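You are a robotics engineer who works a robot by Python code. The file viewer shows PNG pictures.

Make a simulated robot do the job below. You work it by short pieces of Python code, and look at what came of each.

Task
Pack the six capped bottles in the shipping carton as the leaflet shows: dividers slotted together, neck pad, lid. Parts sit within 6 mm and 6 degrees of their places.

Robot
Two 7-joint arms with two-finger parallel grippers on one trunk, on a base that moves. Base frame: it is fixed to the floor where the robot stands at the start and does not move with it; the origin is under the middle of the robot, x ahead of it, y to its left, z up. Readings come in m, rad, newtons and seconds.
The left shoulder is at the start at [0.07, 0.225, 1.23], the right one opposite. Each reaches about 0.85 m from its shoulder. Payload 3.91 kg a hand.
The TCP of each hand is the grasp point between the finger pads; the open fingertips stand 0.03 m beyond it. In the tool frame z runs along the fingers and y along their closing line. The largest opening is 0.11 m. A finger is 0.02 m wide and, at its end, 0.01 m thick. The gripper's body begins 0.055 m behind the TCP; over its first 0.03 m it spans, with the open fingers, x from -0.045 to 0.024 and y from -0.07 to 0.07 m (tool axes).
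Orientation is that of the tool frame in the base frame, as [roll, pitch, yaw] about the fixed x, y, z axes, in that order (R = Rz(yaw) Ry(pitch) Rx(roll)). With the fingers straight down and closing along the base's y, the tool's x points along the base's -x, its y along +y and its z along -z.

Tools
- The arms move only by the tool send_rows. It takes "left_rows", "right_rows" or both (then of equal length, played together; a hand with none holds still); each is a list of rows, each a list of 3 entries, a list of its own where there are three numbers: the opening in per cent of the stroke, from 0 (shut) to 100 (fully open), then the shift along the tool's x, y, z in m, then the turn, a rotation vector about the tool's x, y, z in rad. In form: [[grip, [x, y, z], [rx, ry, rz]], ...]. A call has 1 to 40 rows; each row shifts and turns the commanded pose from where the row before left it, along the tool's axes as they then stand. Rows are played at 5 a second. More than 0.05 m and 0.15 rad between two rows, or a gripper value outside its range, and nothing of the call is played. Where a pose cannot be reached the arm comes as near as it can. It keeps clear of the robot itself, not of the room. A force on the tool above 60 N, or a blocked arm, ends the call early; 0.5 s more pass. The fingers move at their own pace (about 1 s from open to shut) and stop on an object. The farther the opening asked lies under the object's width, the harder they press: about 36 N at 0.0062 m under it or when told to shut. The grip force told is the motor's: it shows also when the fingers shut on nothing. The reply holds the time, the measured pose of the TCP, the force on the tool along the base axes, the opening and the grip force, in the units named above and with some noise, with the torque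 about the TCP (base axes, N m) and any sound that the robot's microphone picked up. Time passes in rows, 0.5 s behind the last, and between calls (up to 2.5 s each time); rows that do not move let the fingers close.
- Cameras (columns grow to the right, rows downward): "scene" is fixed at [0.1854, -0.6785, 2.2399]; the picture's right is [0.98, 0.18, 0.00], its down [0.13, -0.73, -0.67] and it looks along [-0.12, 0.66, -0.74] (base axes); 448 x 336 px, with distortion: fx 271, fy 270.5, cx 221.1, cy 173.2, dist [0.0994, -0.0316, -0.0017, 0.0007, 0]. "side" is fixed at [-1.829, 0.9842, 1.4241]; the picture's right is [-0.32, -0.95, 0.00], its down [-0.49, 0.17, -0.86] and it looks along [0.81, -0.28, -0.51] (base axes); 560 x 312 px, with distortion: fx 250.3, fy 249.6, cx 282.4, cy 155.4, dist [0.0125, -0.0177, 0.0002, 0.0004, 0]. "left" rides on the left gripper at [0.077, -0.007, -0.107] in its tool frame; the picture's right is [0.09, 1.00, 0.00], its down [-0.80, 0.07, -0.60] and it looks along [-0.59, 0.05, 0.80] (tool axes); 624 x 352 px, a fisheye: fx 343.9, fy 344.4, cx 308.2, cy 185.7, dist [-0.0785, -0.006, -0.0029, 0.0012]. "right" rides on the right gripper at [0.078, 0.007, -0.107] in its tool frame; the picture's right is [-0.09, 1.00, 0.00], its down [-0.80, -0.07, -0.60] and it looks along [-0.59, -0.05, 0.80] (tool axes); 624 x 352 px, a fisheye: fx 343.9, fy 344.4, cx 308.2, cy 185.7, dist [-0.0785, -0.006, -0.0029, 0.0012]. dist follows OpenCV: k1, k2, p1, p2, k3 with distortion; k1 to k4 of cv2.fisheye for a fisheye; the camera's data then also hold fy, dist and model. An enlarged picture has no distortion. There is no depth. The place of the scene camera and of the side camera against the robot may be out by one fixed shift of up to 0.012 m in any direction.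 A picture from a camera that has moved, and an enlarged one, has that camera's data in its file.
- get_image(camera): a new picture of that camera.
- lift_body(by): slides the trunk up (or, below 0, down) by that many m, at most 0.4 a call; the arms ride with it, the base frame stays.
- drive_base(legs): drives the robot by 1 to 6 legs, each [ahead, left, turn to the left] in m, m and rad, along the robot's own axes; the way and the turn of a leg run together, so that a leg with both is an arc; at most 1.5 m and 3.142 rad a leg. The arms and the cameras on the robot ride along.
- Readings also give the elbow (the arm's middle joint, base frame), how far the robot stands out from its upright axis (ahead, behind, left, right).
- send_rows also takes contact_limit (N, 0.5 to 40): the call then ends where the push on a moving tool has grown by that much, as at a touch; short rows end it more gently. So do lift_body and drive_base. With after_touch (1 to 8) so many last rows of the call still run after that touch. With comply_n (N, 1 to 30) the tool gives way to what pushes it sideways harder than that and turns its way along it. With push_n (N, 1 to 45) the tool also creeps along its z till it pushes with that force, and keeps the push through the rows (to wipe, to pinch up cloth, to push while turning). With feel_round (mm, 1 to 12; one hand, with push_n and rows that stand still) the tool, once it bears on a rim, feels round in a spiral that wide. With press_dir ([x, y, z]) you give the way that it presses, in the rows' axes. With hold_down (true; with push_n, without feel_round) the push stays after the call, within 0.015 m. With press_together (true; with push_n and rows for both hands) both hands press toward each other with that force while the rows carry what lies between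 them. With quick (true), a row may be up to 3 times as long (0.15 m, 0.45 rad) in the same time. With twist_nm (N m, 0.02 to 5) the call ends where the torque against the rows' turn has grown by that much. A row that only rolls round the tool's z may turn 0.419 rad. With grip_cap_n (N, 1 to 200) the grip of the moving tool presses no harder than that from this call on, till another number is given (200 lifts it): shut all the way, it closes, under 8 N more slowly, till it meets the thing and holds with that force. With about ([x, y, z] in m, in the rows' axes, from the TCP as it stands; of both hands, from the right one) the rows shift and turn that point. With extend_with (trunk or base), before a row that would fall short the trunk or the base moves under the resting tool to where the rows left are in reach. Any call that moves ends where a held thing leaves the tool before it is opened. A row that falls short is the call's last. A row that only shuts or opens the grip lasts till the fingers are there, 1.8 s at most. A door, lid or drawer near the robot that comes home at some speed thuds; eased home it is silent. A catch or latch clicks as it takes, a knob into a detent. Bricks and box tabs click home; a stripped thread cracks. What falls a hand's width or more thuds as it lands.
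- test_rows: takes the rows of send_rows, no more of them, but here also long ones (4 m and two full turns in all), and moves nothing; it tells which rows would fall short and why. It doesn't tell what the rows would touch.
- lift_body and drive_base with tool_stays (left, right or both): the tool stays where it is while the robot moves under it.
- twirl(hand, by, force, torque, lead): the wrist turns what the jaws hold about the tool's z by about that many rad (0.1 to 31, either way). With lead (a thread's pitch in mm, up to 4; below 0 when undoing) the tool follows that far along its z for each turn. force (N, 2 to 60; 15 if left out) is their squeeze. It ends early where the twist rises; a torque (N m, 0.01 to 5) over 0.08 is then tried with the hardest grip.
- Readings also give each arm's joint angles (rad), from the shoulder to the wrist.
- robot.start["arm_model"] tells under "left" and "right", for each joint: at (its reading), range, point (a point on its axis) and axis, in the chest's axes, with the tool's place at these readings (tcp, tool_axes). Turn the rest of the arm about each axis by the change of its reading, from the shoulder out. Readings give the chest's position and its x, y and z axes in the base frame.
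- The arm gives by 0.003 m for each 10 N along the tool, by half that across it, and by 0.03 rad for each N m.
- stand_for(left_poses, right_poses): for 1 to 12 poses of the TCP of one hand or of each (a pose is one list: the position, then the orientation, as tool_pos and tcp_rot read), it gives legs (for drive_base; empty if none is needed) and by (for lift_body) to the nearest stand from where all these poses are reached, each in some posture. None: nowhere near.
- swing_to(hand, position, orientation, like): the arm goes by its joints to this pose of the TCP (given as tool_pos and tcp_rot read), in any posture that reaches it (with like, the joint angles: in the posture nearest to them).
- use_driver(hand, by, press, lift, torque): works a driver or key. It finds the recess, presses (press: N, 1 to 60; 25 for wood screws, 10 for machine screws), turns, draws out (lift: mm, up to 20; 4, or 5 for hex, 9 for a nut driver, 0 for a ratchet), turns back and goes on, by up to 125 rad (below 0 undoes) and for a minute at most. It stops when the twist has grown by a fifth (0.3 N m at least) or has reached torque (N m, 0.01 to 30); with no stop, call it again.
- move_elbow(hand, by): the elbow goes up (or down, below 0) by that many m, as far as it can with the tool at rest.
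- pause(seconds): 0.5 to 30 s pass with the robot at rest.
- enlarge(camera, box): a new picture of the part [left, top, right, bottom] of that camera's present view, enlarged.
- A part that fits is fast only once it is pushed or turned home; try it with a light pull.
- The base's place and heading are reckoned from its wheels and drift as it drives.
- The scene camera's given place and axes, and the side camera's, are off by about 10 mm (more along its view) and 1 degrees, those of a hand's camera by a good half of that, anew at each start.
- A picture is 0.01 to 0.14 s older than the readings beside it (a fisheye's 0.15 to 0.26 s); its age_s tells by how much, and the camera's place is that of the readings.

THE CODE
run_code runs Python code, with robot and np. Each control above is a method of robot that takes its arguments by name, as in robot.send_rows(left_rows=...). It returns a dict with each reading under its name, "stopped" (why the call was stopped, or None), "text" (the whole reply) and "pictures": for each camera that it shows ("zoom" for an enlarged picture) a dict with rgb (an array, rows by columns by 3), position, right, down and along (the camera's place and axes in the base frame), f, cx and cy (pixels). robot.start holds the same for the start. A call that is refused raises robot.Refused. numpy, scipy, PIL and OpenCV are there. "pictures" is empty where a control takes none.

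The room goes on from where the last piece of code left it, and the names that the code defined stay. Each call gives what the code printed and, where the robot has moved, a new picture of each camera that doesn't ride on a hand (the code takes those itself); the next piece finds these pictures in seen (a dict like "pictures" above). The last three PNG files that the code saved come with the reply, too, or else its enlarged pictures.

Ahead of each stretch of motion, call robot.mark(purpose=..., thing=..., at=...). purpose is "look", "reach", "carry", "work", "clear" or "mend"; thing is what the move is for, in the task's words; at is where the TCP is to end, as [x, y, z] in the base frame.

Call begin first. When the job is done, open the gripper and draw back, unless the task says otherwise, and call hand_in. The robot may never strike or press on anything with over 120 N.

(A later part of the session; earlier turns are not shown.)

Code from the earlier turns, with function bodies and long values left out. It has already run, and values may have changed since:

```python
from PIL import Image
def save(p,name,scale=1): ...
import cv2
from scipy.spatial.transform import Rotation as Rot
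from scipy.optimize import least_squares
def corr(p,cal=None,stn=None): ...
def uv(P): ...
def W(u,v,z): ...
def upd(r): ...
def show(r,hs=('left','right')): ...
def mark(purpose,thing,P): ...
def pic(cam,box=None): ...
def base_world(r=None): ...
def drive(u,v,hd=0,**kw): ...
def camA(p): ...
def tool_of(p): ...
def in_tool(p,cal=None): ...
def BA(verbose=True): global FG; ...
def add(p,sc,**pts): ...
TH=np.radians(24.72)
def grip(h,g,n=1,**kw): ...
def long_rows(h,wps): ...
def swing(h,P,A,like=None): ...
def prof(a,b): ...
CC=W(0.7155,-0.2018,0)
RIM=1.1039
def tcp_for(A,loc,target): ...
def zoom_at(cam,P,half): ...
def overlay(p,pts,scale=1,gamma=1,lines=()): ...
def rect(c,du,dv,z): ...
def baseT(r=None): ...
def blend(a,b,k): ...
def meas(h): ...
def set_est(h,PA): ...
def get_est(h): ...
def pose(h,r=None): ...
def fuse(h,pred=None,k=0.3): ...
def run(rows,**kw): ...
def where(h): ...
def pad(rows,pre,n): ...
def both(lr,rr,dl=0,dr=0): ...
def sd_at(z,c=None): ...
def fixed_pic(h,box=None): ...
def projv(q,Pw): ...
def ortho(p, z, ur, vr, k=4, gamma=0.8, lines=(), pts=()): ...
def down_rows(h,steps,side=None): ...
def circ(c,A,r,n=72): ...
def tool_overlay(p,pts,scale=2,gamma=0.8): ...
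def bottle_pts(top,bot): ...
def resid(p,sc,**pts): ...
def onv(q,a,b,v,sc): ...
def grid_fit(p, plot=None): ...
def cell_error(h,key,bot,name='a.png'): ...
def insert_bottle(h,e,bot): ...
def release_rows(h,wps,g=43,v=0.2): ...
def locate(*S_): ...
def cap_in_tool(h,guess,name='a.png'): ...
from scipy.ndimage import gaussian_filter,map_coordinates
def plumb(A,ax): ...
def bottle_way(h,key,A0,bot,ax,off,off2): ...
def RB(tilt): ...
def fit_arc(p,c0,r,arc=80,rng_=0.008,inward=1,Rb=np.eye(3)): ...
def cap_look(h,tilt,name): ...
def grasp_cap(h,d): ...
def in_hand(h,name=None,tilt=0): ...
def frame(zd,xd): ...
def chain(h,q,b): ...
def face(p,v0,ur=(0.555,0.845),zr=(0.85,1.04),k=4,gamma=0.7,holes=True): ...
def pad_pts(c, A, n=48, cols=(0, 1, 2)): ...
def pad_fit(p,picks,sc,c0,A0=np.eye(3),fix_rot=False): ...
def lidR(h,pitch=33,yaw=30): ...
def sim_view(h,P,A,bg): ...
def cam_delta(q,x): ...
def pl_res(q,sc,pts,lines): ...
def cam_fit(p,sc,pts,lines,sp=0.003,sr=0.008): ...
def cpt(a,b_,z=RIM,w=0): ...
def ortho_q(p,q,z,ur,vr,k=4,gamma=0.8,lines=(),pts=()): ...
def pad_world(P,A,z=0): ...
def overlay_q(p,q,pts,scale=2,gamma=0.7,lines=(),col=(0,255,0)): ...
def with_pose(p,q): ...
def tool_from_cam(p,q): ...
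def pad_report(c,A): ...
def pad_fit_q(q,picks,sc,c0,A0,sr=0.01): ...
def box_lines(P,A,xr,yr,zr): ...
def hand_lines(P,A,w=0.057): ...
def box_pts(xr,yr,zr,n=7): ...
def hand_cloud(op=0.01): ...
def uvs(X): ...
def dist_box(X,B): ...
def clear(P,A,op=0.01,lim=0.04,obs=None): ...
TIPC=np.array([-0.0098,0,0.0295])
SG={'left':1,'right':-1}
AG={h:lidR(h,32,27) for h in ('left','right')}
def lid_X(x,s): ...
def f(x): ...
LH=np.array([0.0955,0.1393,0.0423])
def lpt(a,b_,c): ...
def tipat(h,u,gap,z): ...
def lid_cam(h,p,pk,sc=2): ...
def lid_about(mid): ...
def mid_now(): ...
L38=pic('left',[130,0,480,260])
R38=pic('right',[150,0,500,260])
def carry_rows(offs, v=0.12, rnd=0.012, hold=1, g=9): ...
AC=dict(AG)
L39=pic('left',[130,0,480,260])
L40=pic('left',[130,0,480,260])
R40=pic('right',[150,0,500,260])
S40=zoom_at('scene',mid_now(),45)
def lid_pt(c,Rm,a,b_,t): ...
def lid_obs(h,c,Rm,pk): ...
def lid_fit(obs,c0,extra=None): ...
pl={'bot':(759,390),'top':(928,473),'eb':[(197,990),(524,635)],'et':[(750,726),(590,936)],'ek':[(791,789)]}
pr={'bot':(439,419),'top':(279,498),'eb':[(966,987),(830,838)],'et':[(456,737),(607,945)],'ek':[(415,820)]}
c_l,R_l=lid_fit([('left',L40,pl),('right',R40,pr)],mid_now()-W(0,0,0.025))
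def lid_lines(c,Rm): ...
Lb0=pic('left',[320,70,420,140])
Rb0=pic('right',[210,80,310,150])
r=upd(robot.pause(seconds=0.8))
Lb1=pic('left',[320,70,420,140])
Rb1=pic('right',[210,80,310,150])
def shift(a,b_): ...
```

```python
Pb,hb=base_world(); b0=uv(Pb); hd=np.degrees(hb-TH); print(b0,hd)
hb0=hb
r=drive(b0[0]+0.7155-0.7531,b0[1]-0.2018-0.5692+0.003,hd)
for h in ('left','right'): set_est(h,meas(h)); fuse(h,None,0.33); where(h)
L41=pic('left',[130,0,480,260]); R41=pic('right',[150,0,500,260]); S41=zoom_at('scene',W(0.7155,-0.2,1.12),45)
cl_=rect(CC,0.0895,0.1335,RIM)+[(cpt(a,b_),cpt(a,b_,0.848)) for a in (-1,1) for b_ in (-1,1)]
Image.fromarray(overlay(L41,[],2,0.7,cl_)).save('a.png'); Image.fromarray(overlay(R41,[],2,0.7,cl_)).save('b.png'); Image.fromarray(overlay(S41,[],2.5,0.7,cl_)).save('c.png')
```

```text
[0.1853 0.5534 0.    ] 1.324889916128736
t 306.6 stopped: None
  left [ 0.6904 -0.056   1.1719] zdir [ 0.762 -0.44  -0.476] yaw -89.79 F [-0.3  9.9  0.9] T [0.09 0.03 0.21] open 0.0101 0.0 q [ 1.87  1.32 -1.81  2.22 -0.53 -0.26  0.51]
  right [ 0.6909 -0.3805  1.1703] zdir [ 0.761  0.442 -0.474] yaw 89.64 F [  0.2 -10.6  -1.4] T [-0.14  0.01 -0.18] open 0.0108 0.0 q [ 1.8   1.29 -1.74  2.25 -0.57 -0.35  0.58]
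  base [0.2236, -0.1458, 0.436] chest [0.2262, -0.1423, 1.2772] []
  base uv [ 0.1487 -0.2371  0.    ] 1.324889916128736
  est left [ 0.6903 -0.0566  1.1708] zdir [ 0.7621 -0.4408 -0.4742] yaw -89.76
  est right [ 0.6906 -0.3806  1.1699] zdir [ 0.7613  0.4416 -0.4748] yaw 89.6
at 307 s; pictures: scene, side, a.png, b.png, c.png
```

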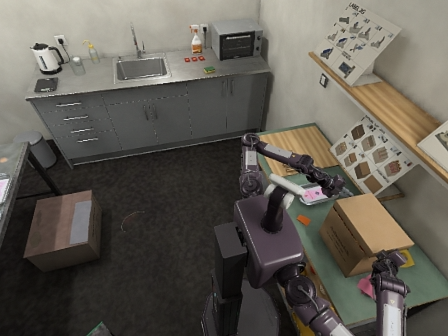

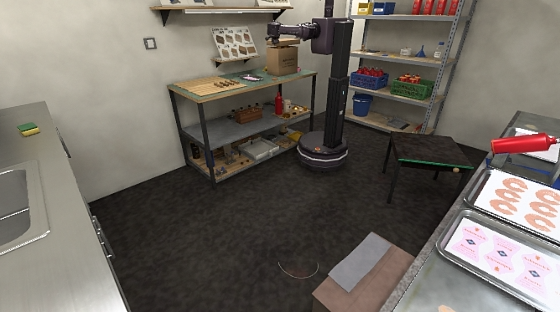

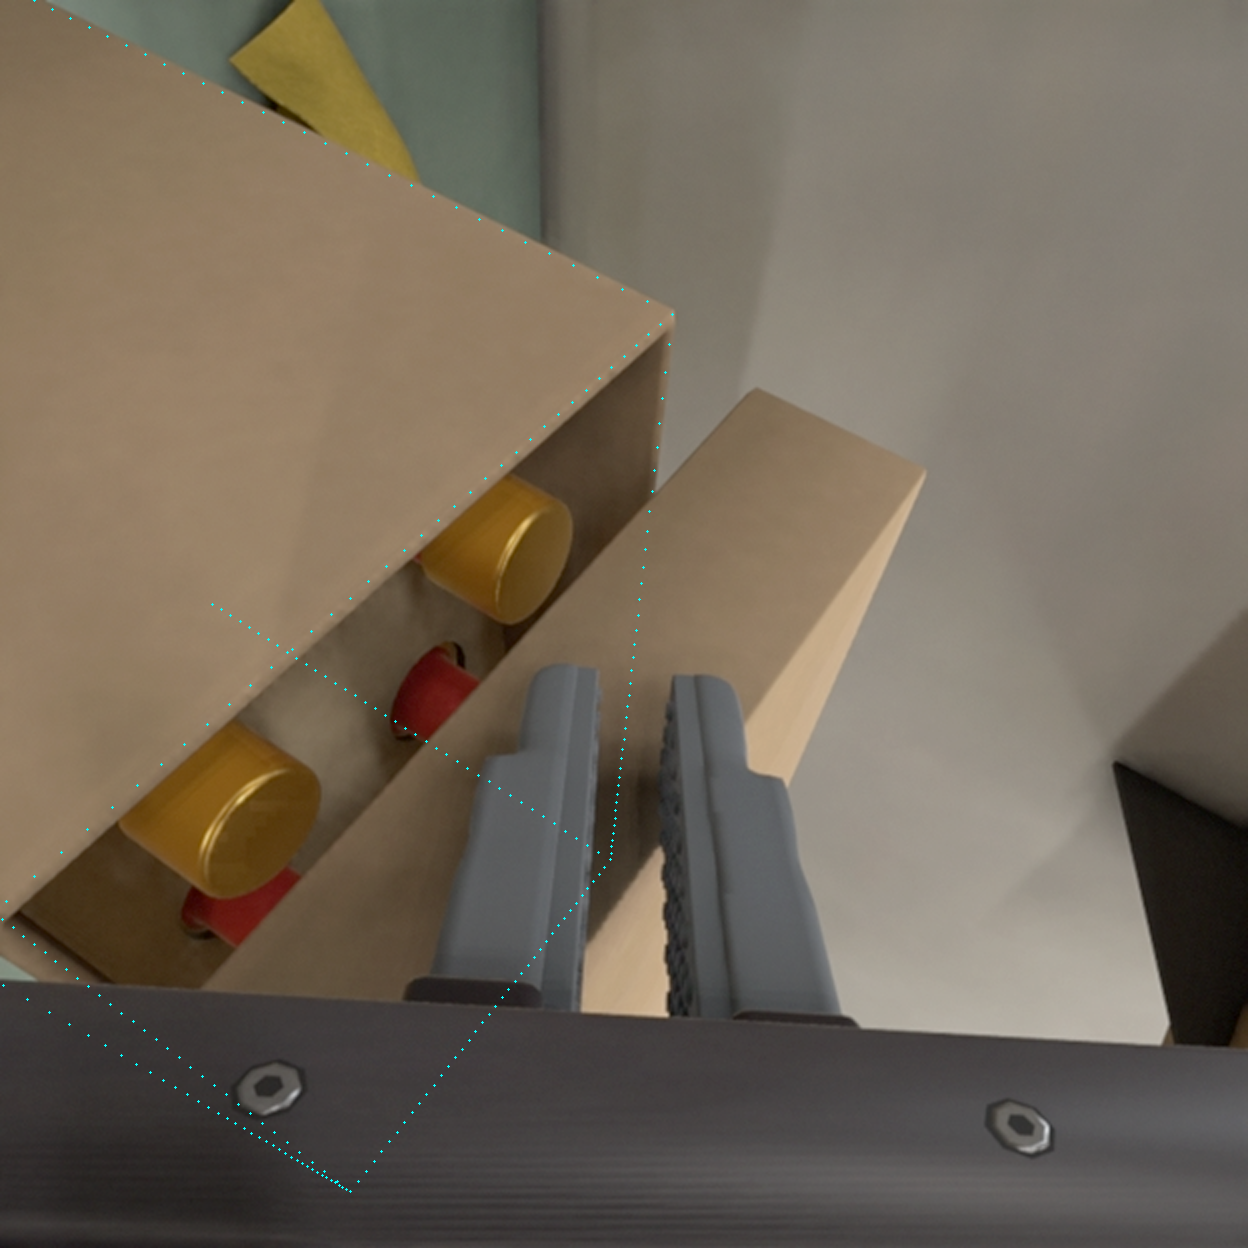

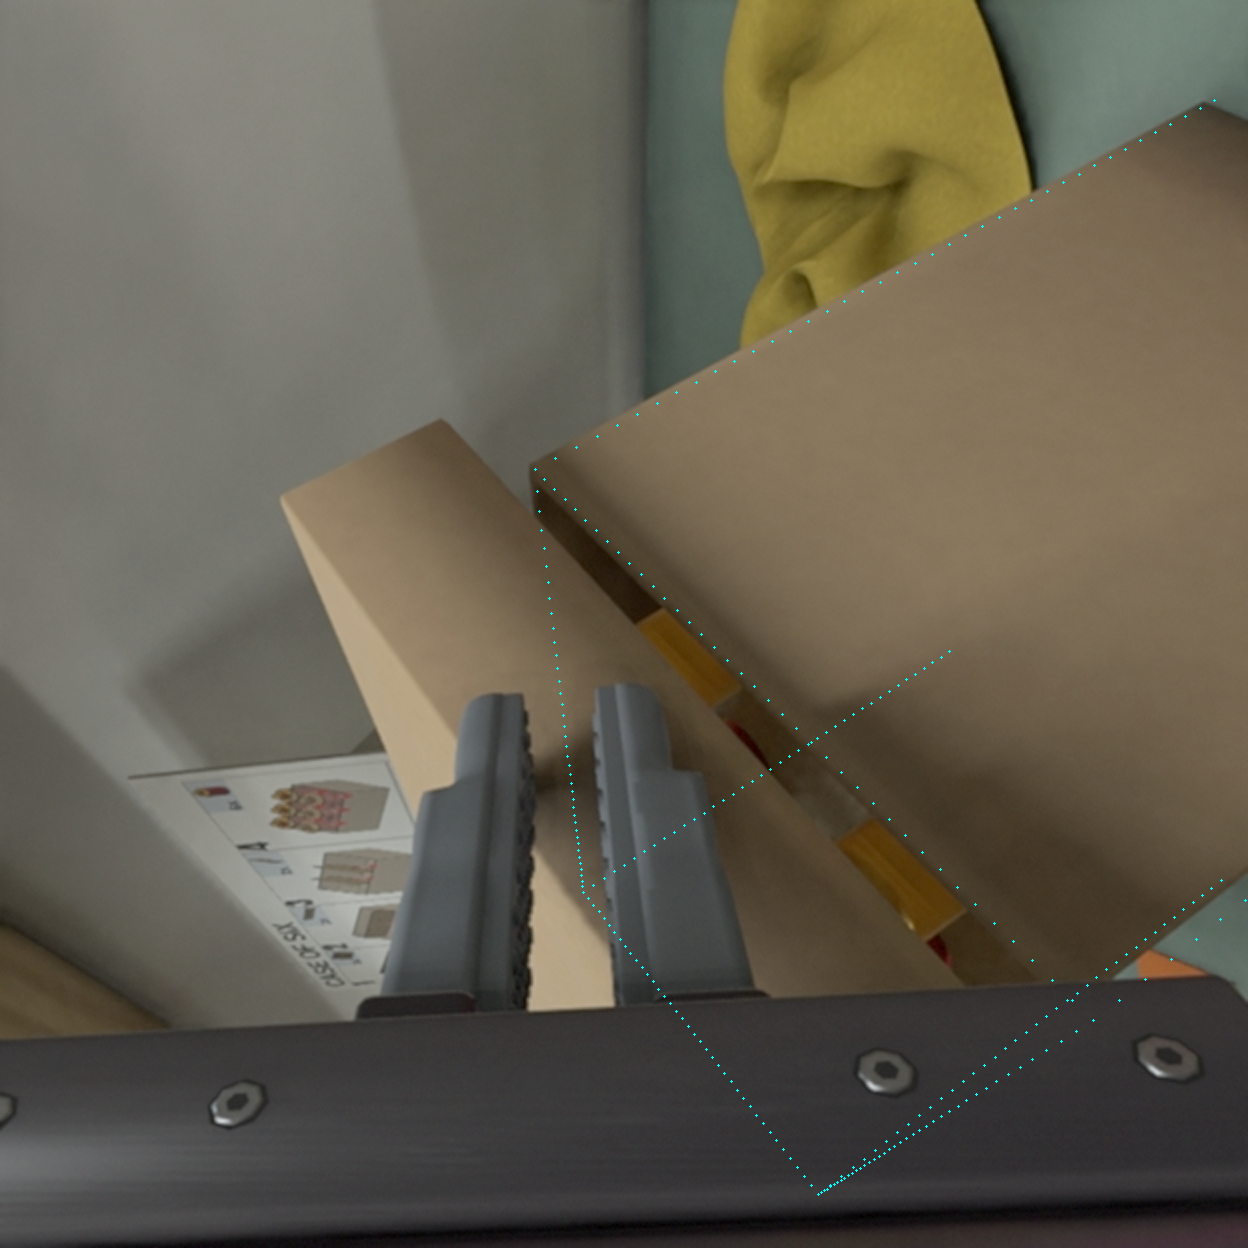

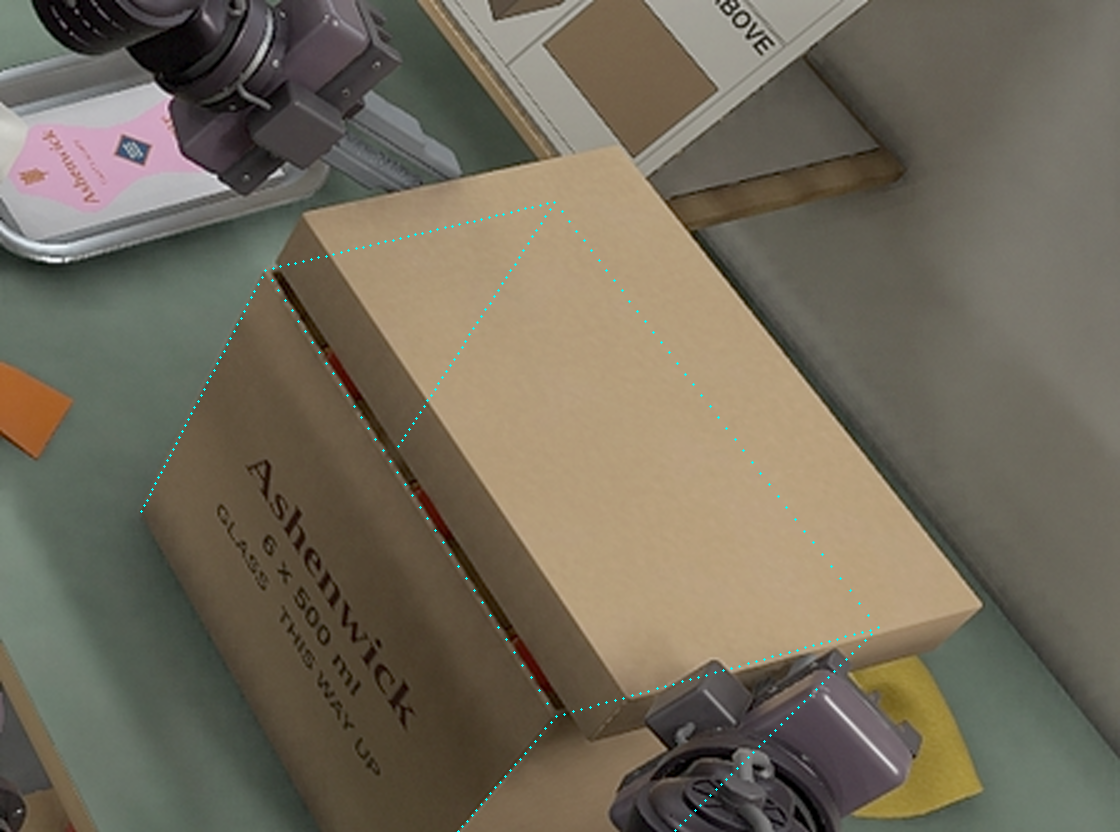

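```python
def full_fit(obs,c0,scene=None,verbose=True):
    # obs: (hand, picture, scale, lid points, lid lines, carton points, carton lines); lid features in (a,b,t)
    def parts(x):
        c=c0+x[:3]; Rm=Rot.from_rotvec(x[3:6]).as_matrix(); L=lambda s:lid_pt(c,Rm,*s); out=[]
        for i,(h,p,sc,lp,ll,cp,cl) in enumerate(obs):
            dx=x[6+6*i:12+6*i]; q=cam_delta(corr(p),dx); sig=0.3 if h!='scene' else 0.7
            out.append(pl_res(q,sc,[(L(s),a) for s,a in lp]+cp,[((L(s1),L(s2)),a) for s1,s2,a in ll]+cl)/sig)
            out.append(np.r_[dx[:3]/0.004,dx[3:]/0.006] if h!='scene' else np.r_[dx[:3]/0.002,dx[3:]/0.002])
        return out
    s=least_squares(lambda x:np.concatenate(parts(x)),np.zeros(6+6*len(obs)),x_scale=0.001); x=s.x; c=c0+x[:3]; Rm=Rot.from_rotvec(x[3:6]).as_matrix()
    sd=np.sqrt(np.diag(np.linalg.inv(s.jac.T@s.jac)))[:6]
    print('lid off (mm)',(uv(c-CC*[1,1,0]-W(0,0,RIM))*1000).round(1),'turn u,v,z (mrad)',(uv(x[3:6])*1000).round(1),'sd',(sd*1000).round(1))
    print('  margins to the outer wall (mm): ',{(a,b_):(uv(lid_pt(c,Rm,a,b_,0)-cpt(a,b_))*[a,b_,1]*1000).round(1).tolist() for a in (-1,1) for b_ in (1,-1)})
    Q={}
    for i,o in enumerate(obs):
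        Q[i]=cam_delta(corr(o[1]),x[6+6*i:12+6*i])
        if verbose: print('  ',o[0],'shift',(uv(x[6+6*i:9+6*i])*1000).round(1),(uv(x[9+6*i:12+6*i])*1000).round(1),'res',parts(x)[2*i].round(1))
        if o[0]!='scene':
            P,A=tool_from_cam(o[1],Q[i]); print('     tip on lid',uv(Rm.T@(P+A@TIPC-c)))
    return c,Rm,Q
def hand_obs(h,p,pk,cp,cl,sc=2):
    s=SG[h]
    return (h,p,sc,[((1,s,0),pk['bot']),((1,s,1),pk['top'])],[((1,s,0),(-1,s,0),a) for a in pk['eb']]+[((1,s,1),(-1,s,1),a) for a in pk['et']]+[((1,1,1),(1,-1,1),a) for a in pk['ek']],cp,cl)
vert=lambda a,b_:(cpt(a,b_),cpt(a,b_,0.848))
oL=hand_obs('left',L41,{'bot':(756,388),'top':(927,470),'eb':[(200,987),(656,492)],'et':[(748,724),(590,940)],'ek':[(791,783)]},
    [(cpt(1,1),(677,312)),(cpt(1,1,w=0.004),(664,333)),(cpt(-1,1,w=0.004),(12,914))],[(vert(1,1),(58,0)),(vert(1,1),(420,184)),((cpt(1,1),cpt(1,-1)),(658,485)),((cpt(1,1,w=0.004),cpt(-1,1,w=0.004)),(510,473)),((cpt(1,1,w=0.004),cpt(-1,1,w=0.004)),(120,820))])
oR=hand_obs('right',R41,{'bot':(442,419),'top':(279,497),'eb':[(966,986),(640,624)],'et':[(455,735),(607,945)],'ek':[(415,818)]},
    [(cpt(1,-1),(529,465)),(cpt(1,-1,0.8478),(1203,101))],[(vert(-1,-1),(1247,869)),(vert(-1,-1),(1110,978)),((cpt(1,1),cpt(1,-1)),(533,510)),((cpt(1,-1,w=0.004),cpt(-1,-1,w=0.004)),(666,607)),((cpt(1,-1,w=0.004),cpt(-1,-1,w=0.004)),(965,912))])
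oS=('scene',S41,2.5,[((-1,1,1),(303,213)),((1,1,1),(622,146)),((1,-1,1),(984,605)),((-1,-1,1),(622,700)),((-1,-1,0),(591,743)),((-1,1,0),(276,260))],[],[(cpt(-1,1),(265,271)),(cpt(-1,-1),(558,716)),(cpt(-1,1,0.8478),(140,513))],[])
c0=mid_now()-W(0,0,0.03)
c_l,R_l,Q=full_fit([oL,oR],c0); c_l,R_l,Q=full_fit([oL,oR,oS],c0)
Image.fromarray(overlay_q(L41,Q[0],[],2,0.7,cl_+lid_lines(c_l,R_l))).save('a.png'); Image.fromarray(overlay_q(R41,Q[1],[],2,0.7,cl_+lid_lines(c_l,R_l))).save('b.png')
```

```text
lid off (mm) [ -3.8 -16.1  23.4] turn u,v,z (mrad) [ 5.3 24.3  8.6] sd [0.4 0.3 0.2 1.4 1.9 4.3]
  margins to the outer wall (mm):  {(-1, 1): [11.0, -11.2, 26.5], (-1, -1): [8.6, 22.8, 25.0], (1, 1): [1.0, -9.5, 21.9], (1, -1): [3.3, 21.1, 20.4]}
   left shift [-3.3  1.   1.8] [ 1.6  4.7 -1.1] res [ 0.3  0.3  0.7 -0.1 -0.5  0.3  0.4  2.4 -0.2  0.7 -0.5  1.7 -1.2 -0.5  0.  -1.5 -2.5  2.2  1.4  1.4 -2.   1.7  0.6  0.   0.6]
     tip on lid [-0.0059  0.1401  0.0311]
   right shift [-3.5  0.3  1.2] [-5.5 -0.   0.4] res [ 0.5  0.1  0.8 -0.3 -0.1 -1.8  2.1 -1.  -0.3 -0.1  0.2  0.1 -0.2  4.4 -0.6 -1.3  0.5  1.   0.3  0.6  2.  -1.6]
     tip on lid [-0.008  -0.1407  0.0314]
lid off (mm) [ -3.6 -16.5  23.4] turn u,v,z (mrad) [ 3.9 24.  -2.3] sd [0.3 0.3 0.2 1.3 1.7 2.4]
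  margins to the outer wall (mm):  {(-1, 1): [9.2, -10.5, 26.2], (-1, -1): [9.9, 22.1, 25.2], (1, 1): [2.7, -10.9, 21.6], (1, -1): [2.1, 22.5, 20.6]}
   left shift [-3.4  1.   1.5] [ 1.1  3.  -1.1] res [ 0.7  0.3  2.  -0.  -0.2  0.3  0.2  2.6 -0.6  0.6 -0.3  1.4 -1.2 -0.8  0.4 -0.7 -3.3  2.4  1.7  1.7 -2.2  1.7  1.   0.2  0.2]
     tip on lid [-0.0077  0.1403  0.0312]
   right shift [-3.7  0.3  1.2] [-4.9  0.7 -1.6] res [ 0.8 -0.4 -0.1 -0.2 -0.2 -1.8  1.6 -0.7 -0.1  0.2  0.4  0.3  0.5  4.1 -0.4 -0.9  0.6  1.1  0.4  0.6  2.1 -2. ]
     tip on lid [-0.0067 -0.1405  0.0313]
   scene shift [ 0.3  0.4 -1.7] [ 0.4 -0.5  0.5] res [-0.5 -0.3 -0.4 -1.3  0.6 -0.1 -0.4 -0.5 -0.6  2.6  0.1  1.3 -1.8  0.8 -0.4 -0.1 -0.7 -0.6  0.8  0.2  0.4 -0.4 -0.9 -0.7  1.2  0.8  0.9]
at 307 s; pictures: a.png, b.png
```

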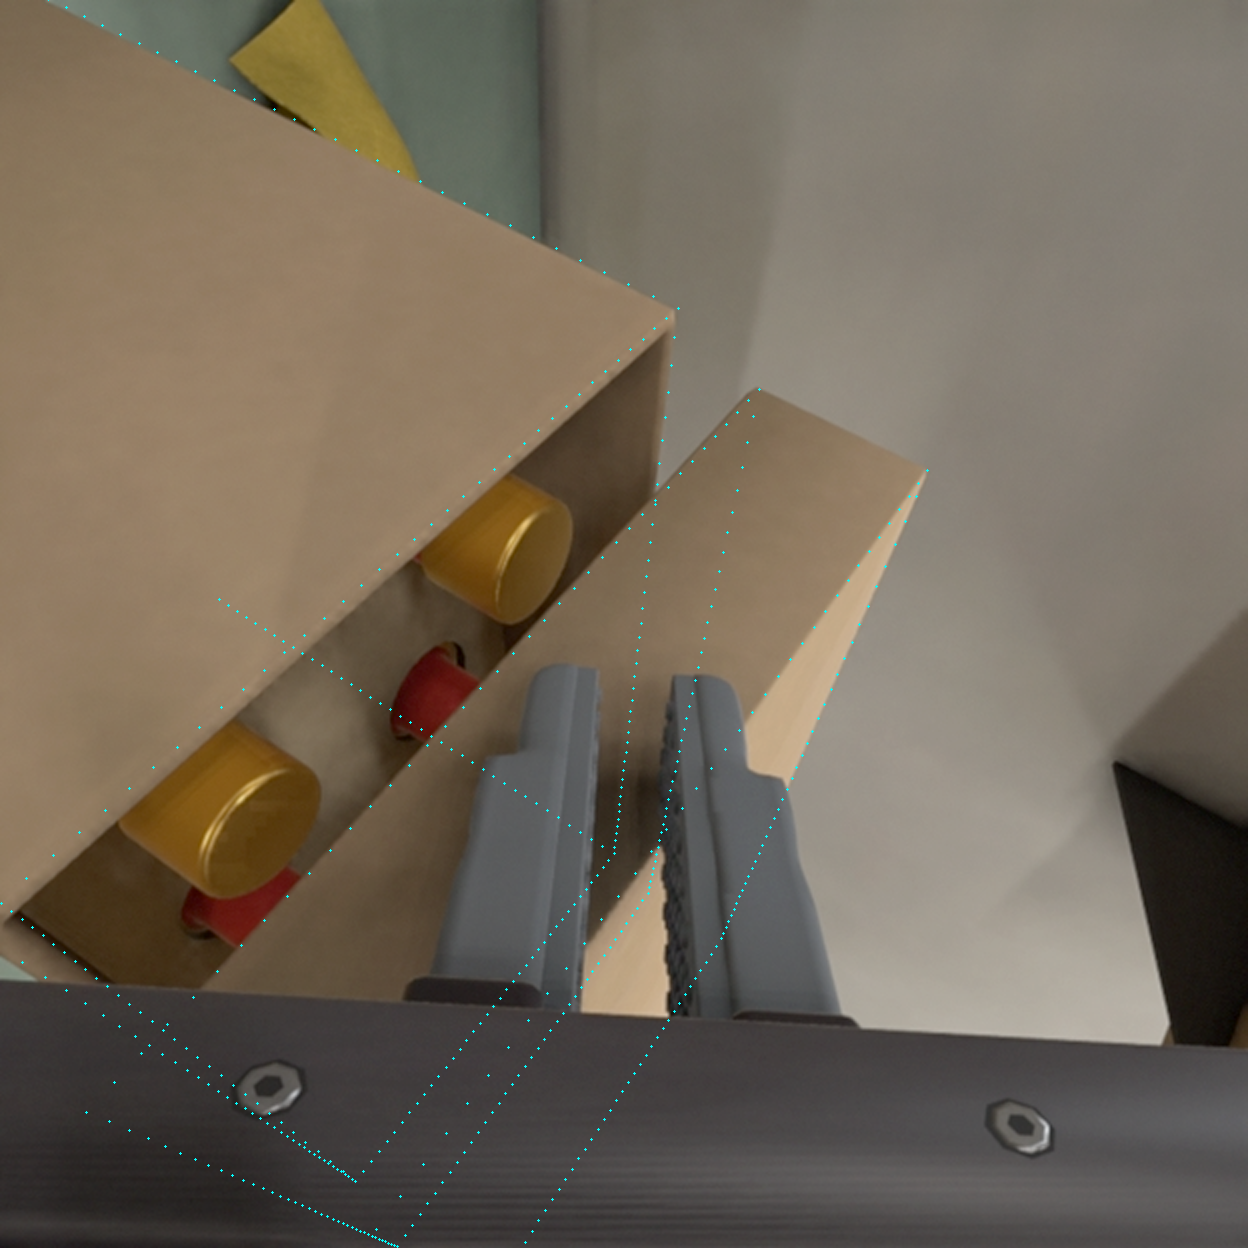

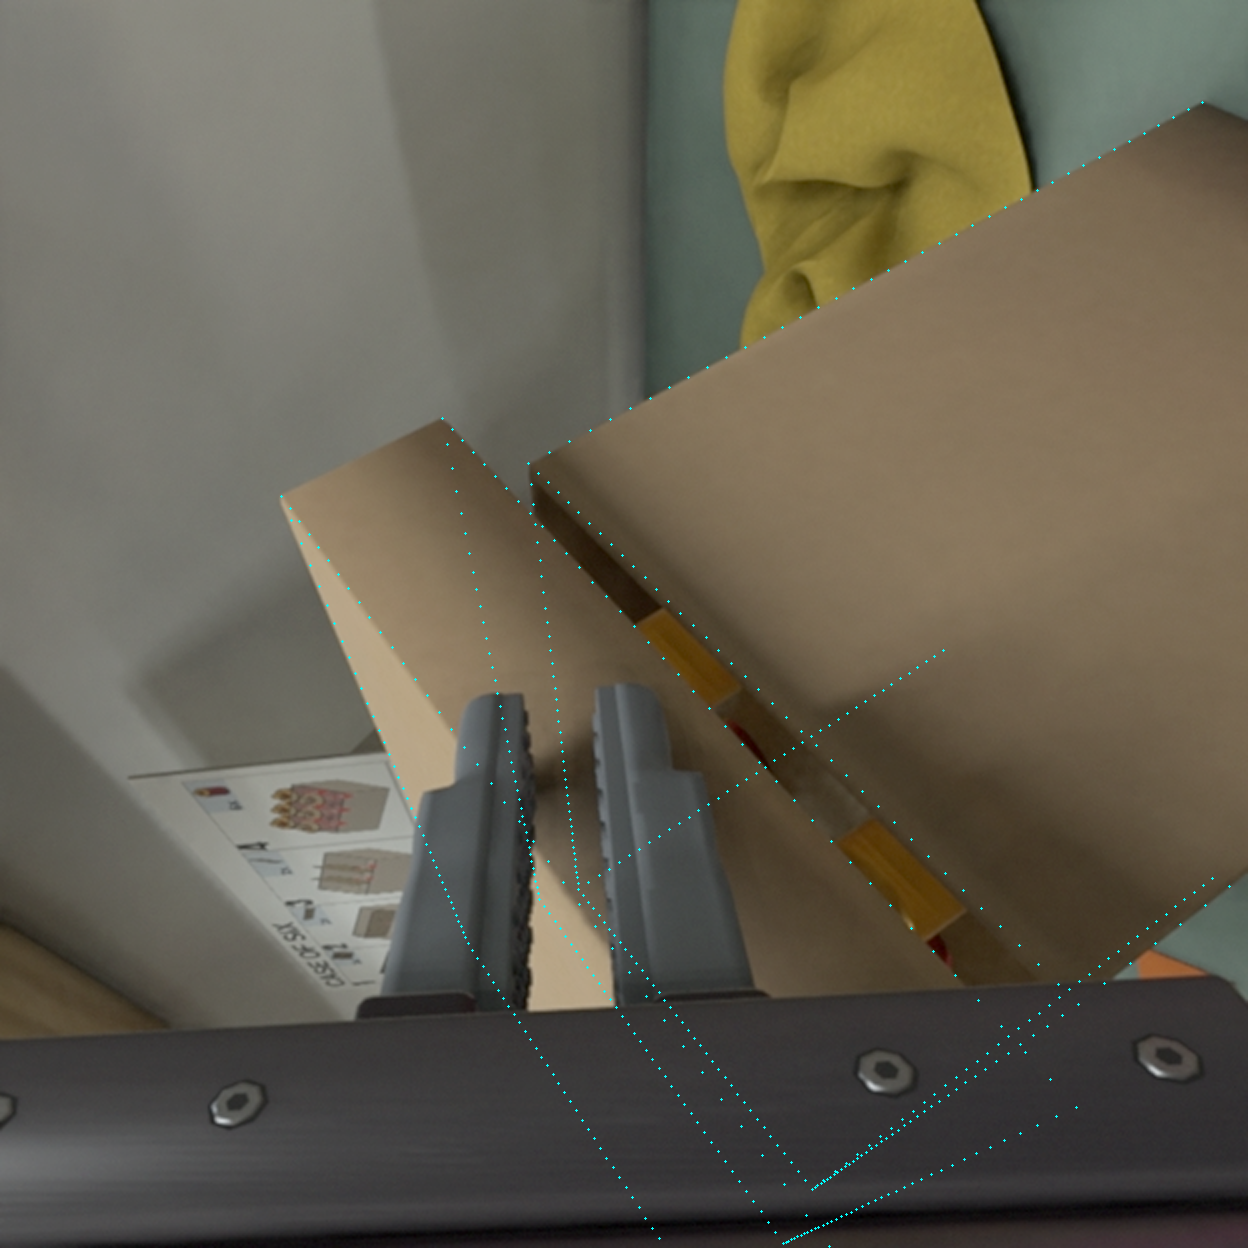

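```python
def lid_rows(d,w,fr,hold=1,g=9):
    fr=np.array(fr,float); fr/=fr.sum(); out={}
    for h in AG:
        A=AC[h].copy(); rows=[]
        for f in fr:
            rows.append([g,(A.T@(d*f)).tolist(),(A.T@(w*f)).tolist()]); A=Rot.from_rotvec(w*f).as_matrix()@A
        out[h+'_rows']=rows+[[g,[0,0,0],[0,0,0]]]*hold
    return out
def lid_move(d,w,fr,hold=1,push=11,**kw):
    rows=lid_rows(d,w,fr,hold); r=run(rows,push_n=push,press_together=True,about=lid_about(mid_now()+W(0.006,0,-0.01)),**kw)
    if not r['stopped']:
        for h in AG: AC[h]=Rot.from_rotvec(w).as_matrix()@AC[h]
    return r
mark('carry','lid onto the carton',tcp_for(AG['right'],TIPC,W(0.709,-0.2018-LH[1],1.097)))
r=lid_move(W(0.0036,0.0165,-0.016),W(-0.003,-0.018,0),[1,2,3,3,2,1],hold=2)
L42=pic('left',[130,0,480,260]); R42=pic('right',[150,0,500,260]); S42=zoom_at('scene',W(0.7155,-0.2,1.11),45)
save(L42,'a.png',2); save(R42,'b.png',2); save(S42,'c.png',2.5)
```

```text
t 308.4 stopped: None
  left [ 0.6931 -0.0388  1.1549] zdir [ 0.77  -0.437 -0.464] yaw -89.71 F [-0.1 11.  -0.5] T [0.14 0.01 0.21] open 0.0101 0.1 q [ 1.82  1.36 -1.83  2.2  -0.46 -0.24  0.43]
  right [ 0.6944 -0.3635  1.1539] zdir [ 0.771  0.436 -0.465] yaw -269.78 F [ -0.1 -12.3   0.7] T [-0.1   0.01 -0.26] open 0.0108 0.1 q [ 1.75  1.24 -1.75  2.24 -0.51 -0.43  0.55]
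  base [0.2235, -0.1455, 0.436] chest [0.2257, -0.1422, 1.2772] ['left_mean force: [-4.29, 9.96, -0.42]', 'right_mean force: [4.35, -10.34, -0.33]', "left joints allow a turn about the tool's z of: [3.491, -2.618]", "right joints allow a turn about the tool's z of: [2.443, -3.665]"]
  off left [-0.6 -0.1  0.2] [3.6 4.2 4.3]
  est left [ 0.6935 -0.04    1.155 ] zdir [ 0.7705 -0.4407 -0.4606] yaw -89.53
  off right [-0.8  0.7  0.2] [-5.5  0.8 -1.9]
  est right [ 0.6942 -0.364   1.1539] zdir [ 0.7698  0.4389 -0.4634] yaw -269.98
at 308 s; pictures: scene, side, a.png, b.png, c.png
```

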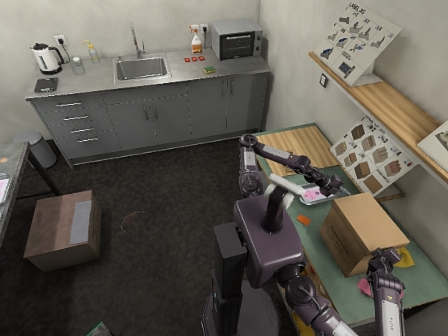

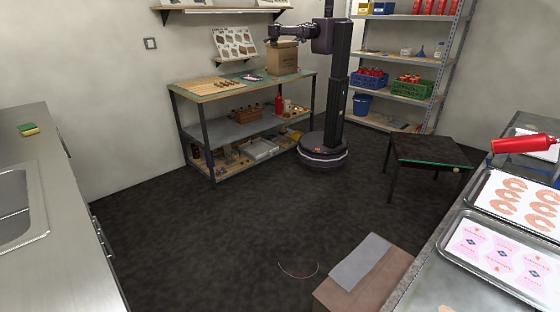

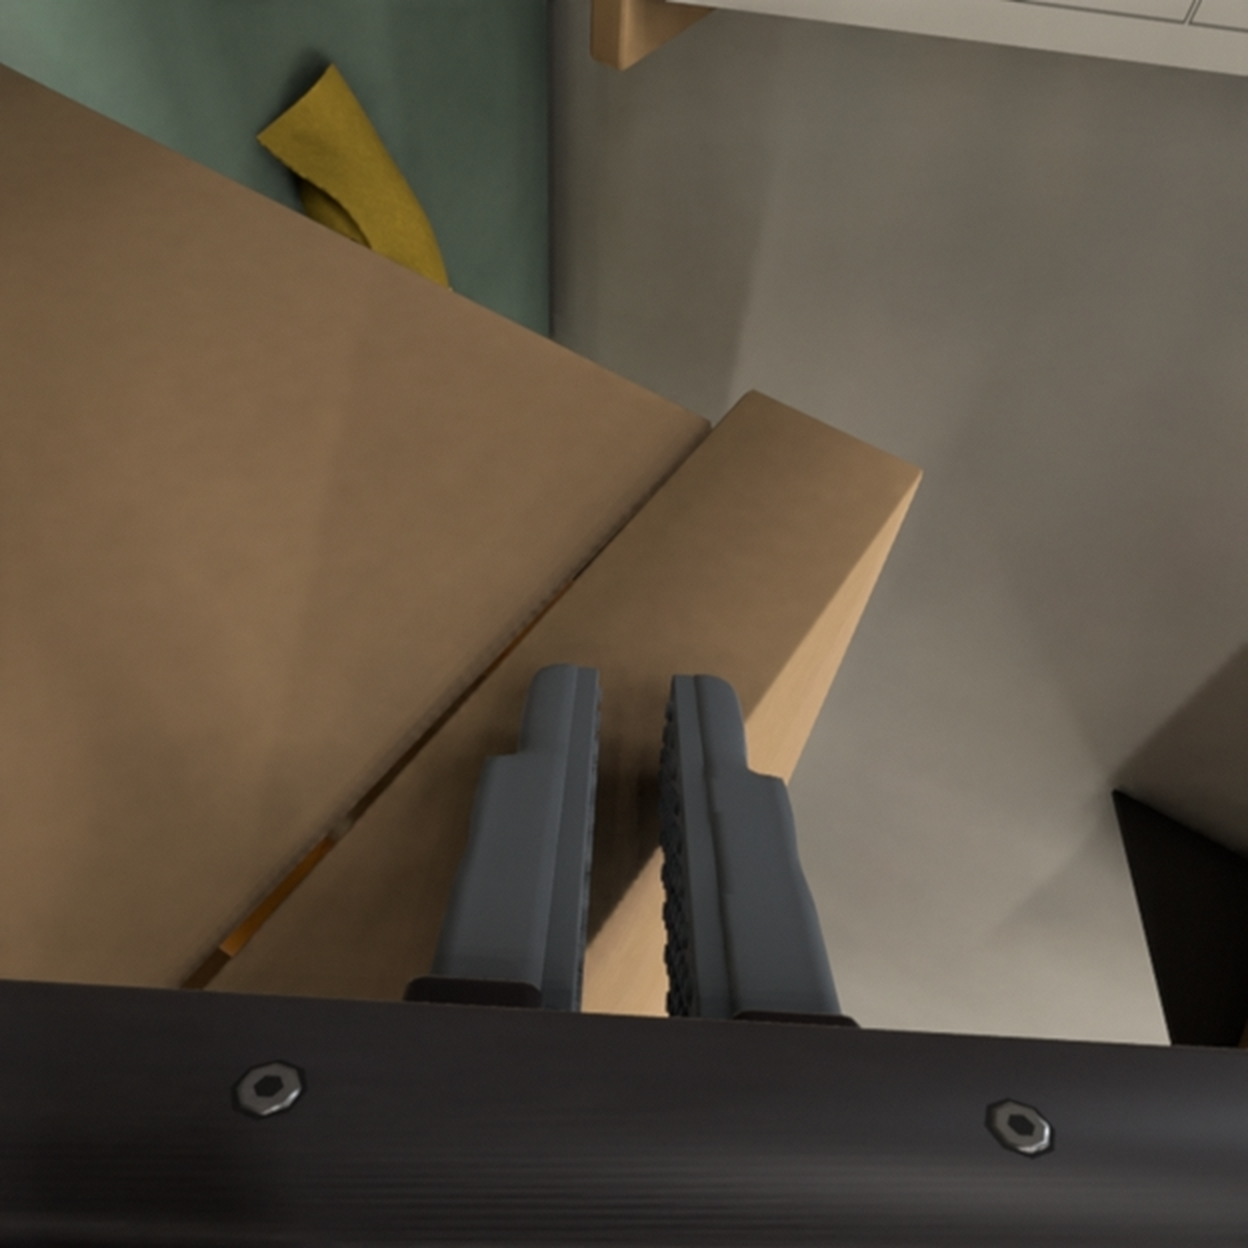

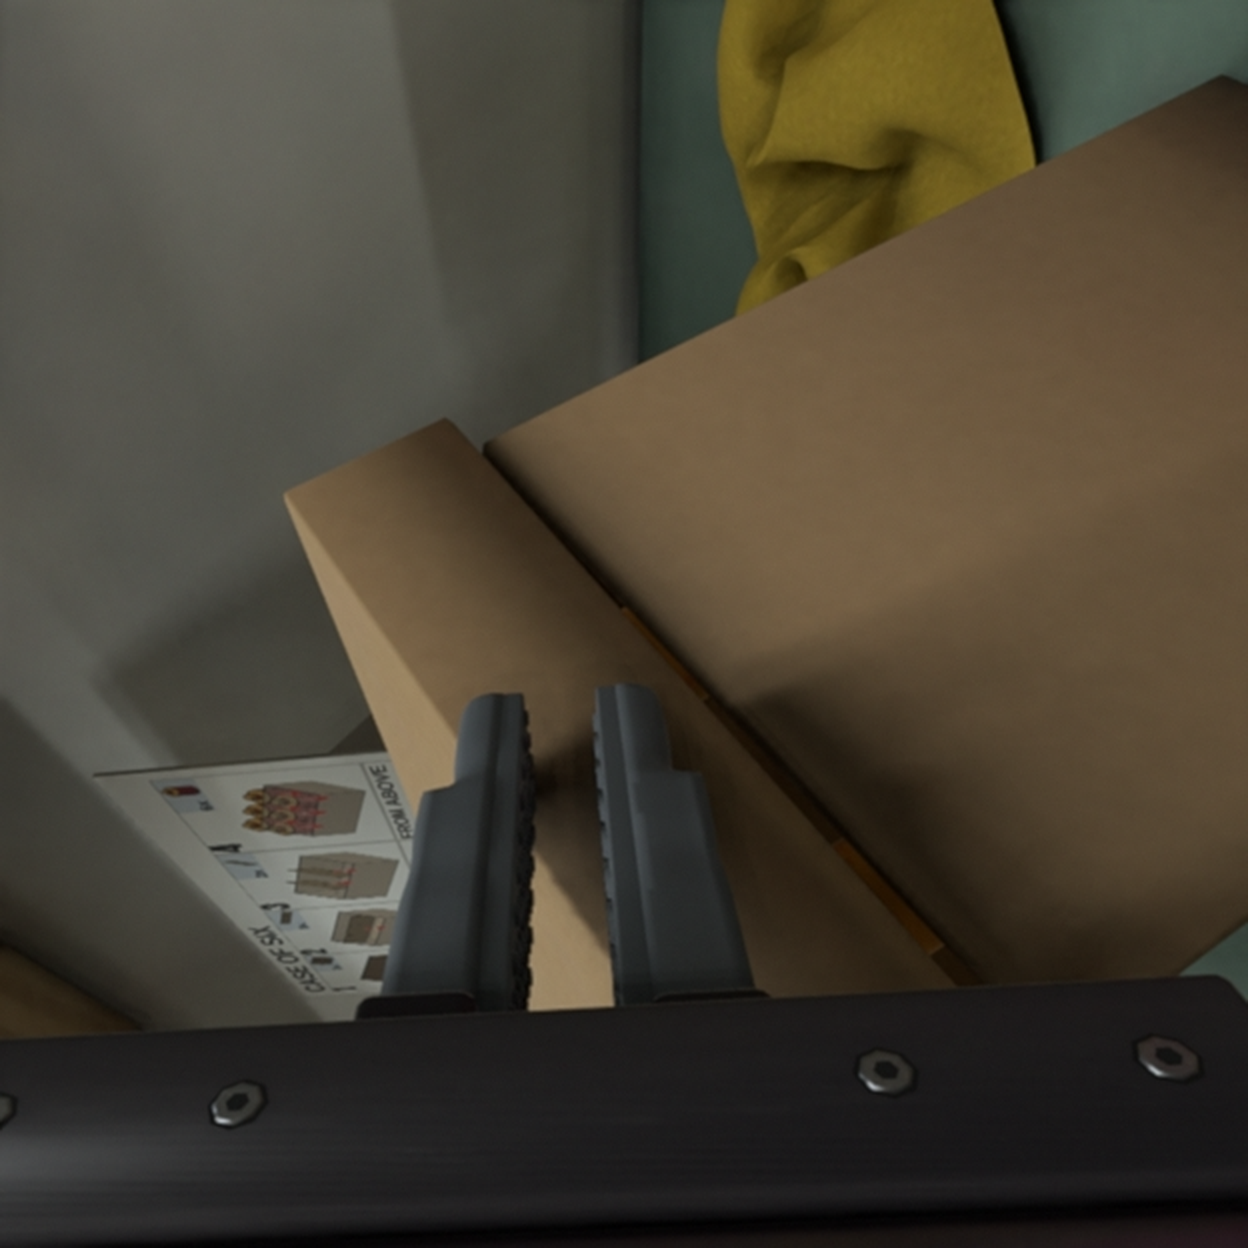

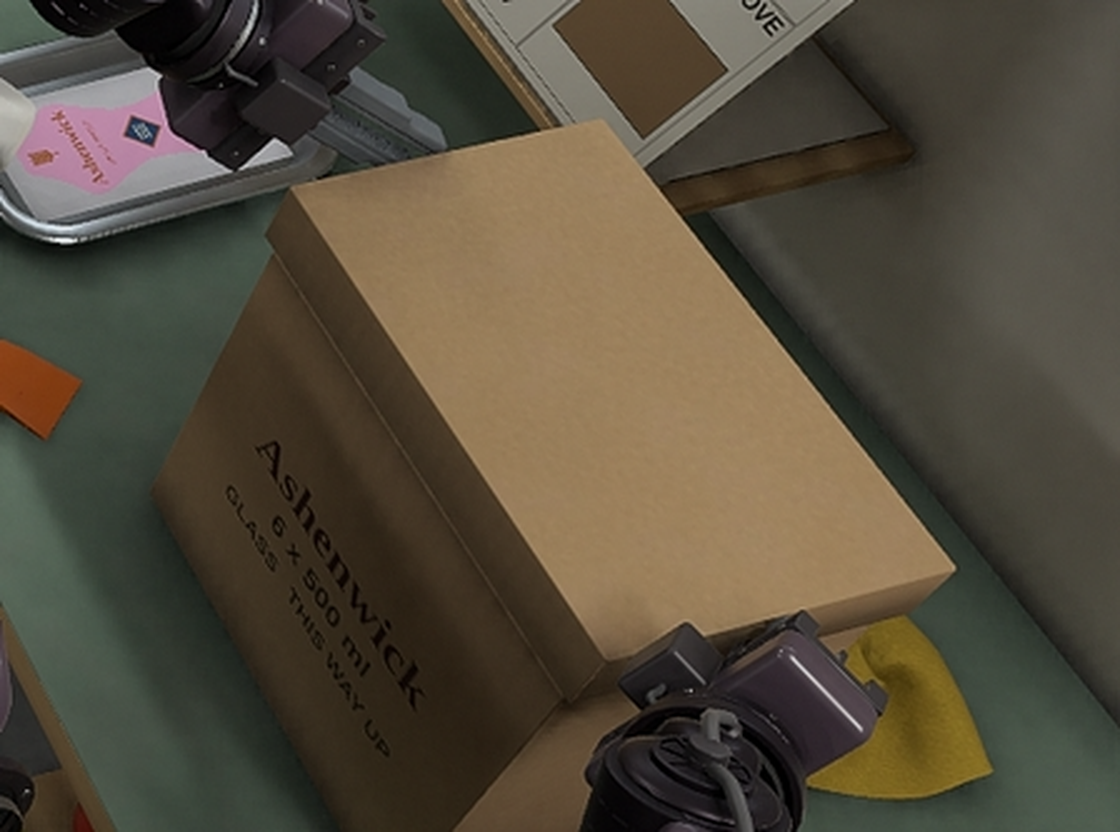

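```python
inL=(cpt(1,1,w=0.004),cpt(-1,1,w=0.004)); inR=(cpt(1,-1,w=0.004),cpt(-1,-1,w=0.004))
oL=hand_obs('left',L42,{'bot':(753,390),'top':(924,471),'eb':[(203,988),(575,579)],'et':[(748,724),(590,940)],'ek':[(790,783)]},
    [(cpt(1,1),(711,423))],[(vert(1,1),(0,63)),(vert(1,1),(450,290)),(inL,(223,948)),(inL,(328,838)),(inL,(180,986))])
oR=hand_obs('right',R42,{'bot':(446,418),'top':(283,495),'eb':[(958,985),(620,608),(833,845)],'et':[(456,737),(607,945)],'ek':[(416,820)]},
    [(cpt(1,-1),(484,446)),(cpt(1,-1,0.8478),(1225,75))],[(vert(-1,-1),(1247,917)),(vert(-1,-1),(1180,973)),(inR,(944,947)),(inR,(843,840)),(inR,(626,607))])
oS=('scene',S42,2.5,[((-1,1,1),(292,187)),((1,1,1),(603,121)),((1,-1,1),(957,568)),((-1,-1,1),(605,660)),((-1,-1,0),(570,704)),((-1,1,0),(265,234))],[],[(cpt(-1,1,0.8478),(151,493))],[(vert(-1,1),(272,255)),(vert(-1,-1),(455,830))])
c0=mid_now()-W(0,0,0.03)
c_l,R_l,Q=full_fit([oL,oR],c0); c_l,R_l,Q=full_fit([oL,oR,oS],c0)
Lk=pic('left',[300,55,370,125]); Rk=pic('right',[255,65,325,135])
Image.fromarray(np.hstack([overlay_q(Lk,corr(Lk),[],1,0.7),overlay_q(Rk,corr(Rk),[],1,0.6)])).save('a.png')
D42=zoom_at('side',W(0.66,-0.2,1.1),20); Image.fromarray(overlay(D42,[],2.3,0.6)).save('b.png')
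Lf=pic('left',[40,130,200,260]); Rf=pic('right',[430,130,590,260]); Image.fromarray(np.hstack([overlay(Lf,[],1,0.7),overlay(Rf,[],1,0.6)])).save('c.png')
```

```text
lid off (mm) [1.3 0.4 6.7] turn u,v,z (mrad) [-0.7 12.9  0.7] sd [0.4 0.3 0.2 1.4 1.9 4.6]
  margins to the outer wall (mm):  {(-1, 1): [4.8, 6.2, 7.8], (-1, -1): [4.6, 5.4, 8.0], (1, 1): [7.2, 6.3, 5.3], (1, -1): [7.4, 5.3, 5.5]}
   left shift [ 1.9 -0.4 -3.5] [-1.2 -1.4 -2.4] res [-0.1  0.  -0.2  0.1 -0.5  1.2  0.2  1.  -0.3  0.7 -1.5  1.3 -0.3  0.3 -0.4 -0.   0.9  1.  -1.6]
     tip on lid [-0.0033  0.1377  0.0303]
   right shift [-2.5 -0.4  0.1] [-4.  -1.6 -0.5] res [ 0.5  0.1  1.1 -0.  -0.2 -1.2  1.3 -0.6 -0.1  0.3  0.8  0.6  0.   1.7  0.8 -1.2 -0.2  1.3  1.9 -0.1 -0.1 -0.4  0.4]
     tip on lid [-0.0078 -0.1411  0.0314]
lid off (mm) [1.3 0.4 6.7] turn u,v,z (mrad) [-0.8 13.9 -2.9] sd [0.3 0.3 0.2 1.3 1.8 2.4]
  margins to the outer wall (mm):  {(-1, 1): [4.3, 6.5, 7.9], (-1, -1): [5.1, 5.1, 8.1], (1, 1): [7.7, 5.9, 5.2], (1, -1): [6.9, 5.7, 5.5]}
   left shift [ 2.2 -0.5 -3.5] [-1.1 -1.2 -3.1] res [ 0.   0.   0.   0.1 -0.4  1.2  0.1  1.  -0.4  0.8 -1.5  1.3 -0.4  0.4 -0.5 -0.   0.9  0.9 -1.6]
     tip on lid [-0.0037  0.1376  0.0302]
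   right shift [-2.6 -0.1  0.1] [-4.2 -1.3 -2. ] res [ 0.4 -0.   0.5 -0.  -0.2 -1.3  1.4 -0.6  0.2  0.5  0.9  0.7  0.4  1.6  1.  -1.1  0.1  1.4  2.   0.  -0.4 -0.5  0.4]
     tip on lid [-0.0073 -0.141   0.0314]
   scene shift [-0.3 -0.5 -0. ] [ 0.5 -0.2  0.1] res [-0.9 -0.6 -0.9  0.7  1.   1.2  0.2 -0.1  0.1  0.4 -0.6 -0.1 -0.5  0.6  0.1  0.6 -0.8 -0.4 -0.5  0.2 -0.  -0.6  0.7]
at 308 s; pictures: a.png, b.png, c.png
```

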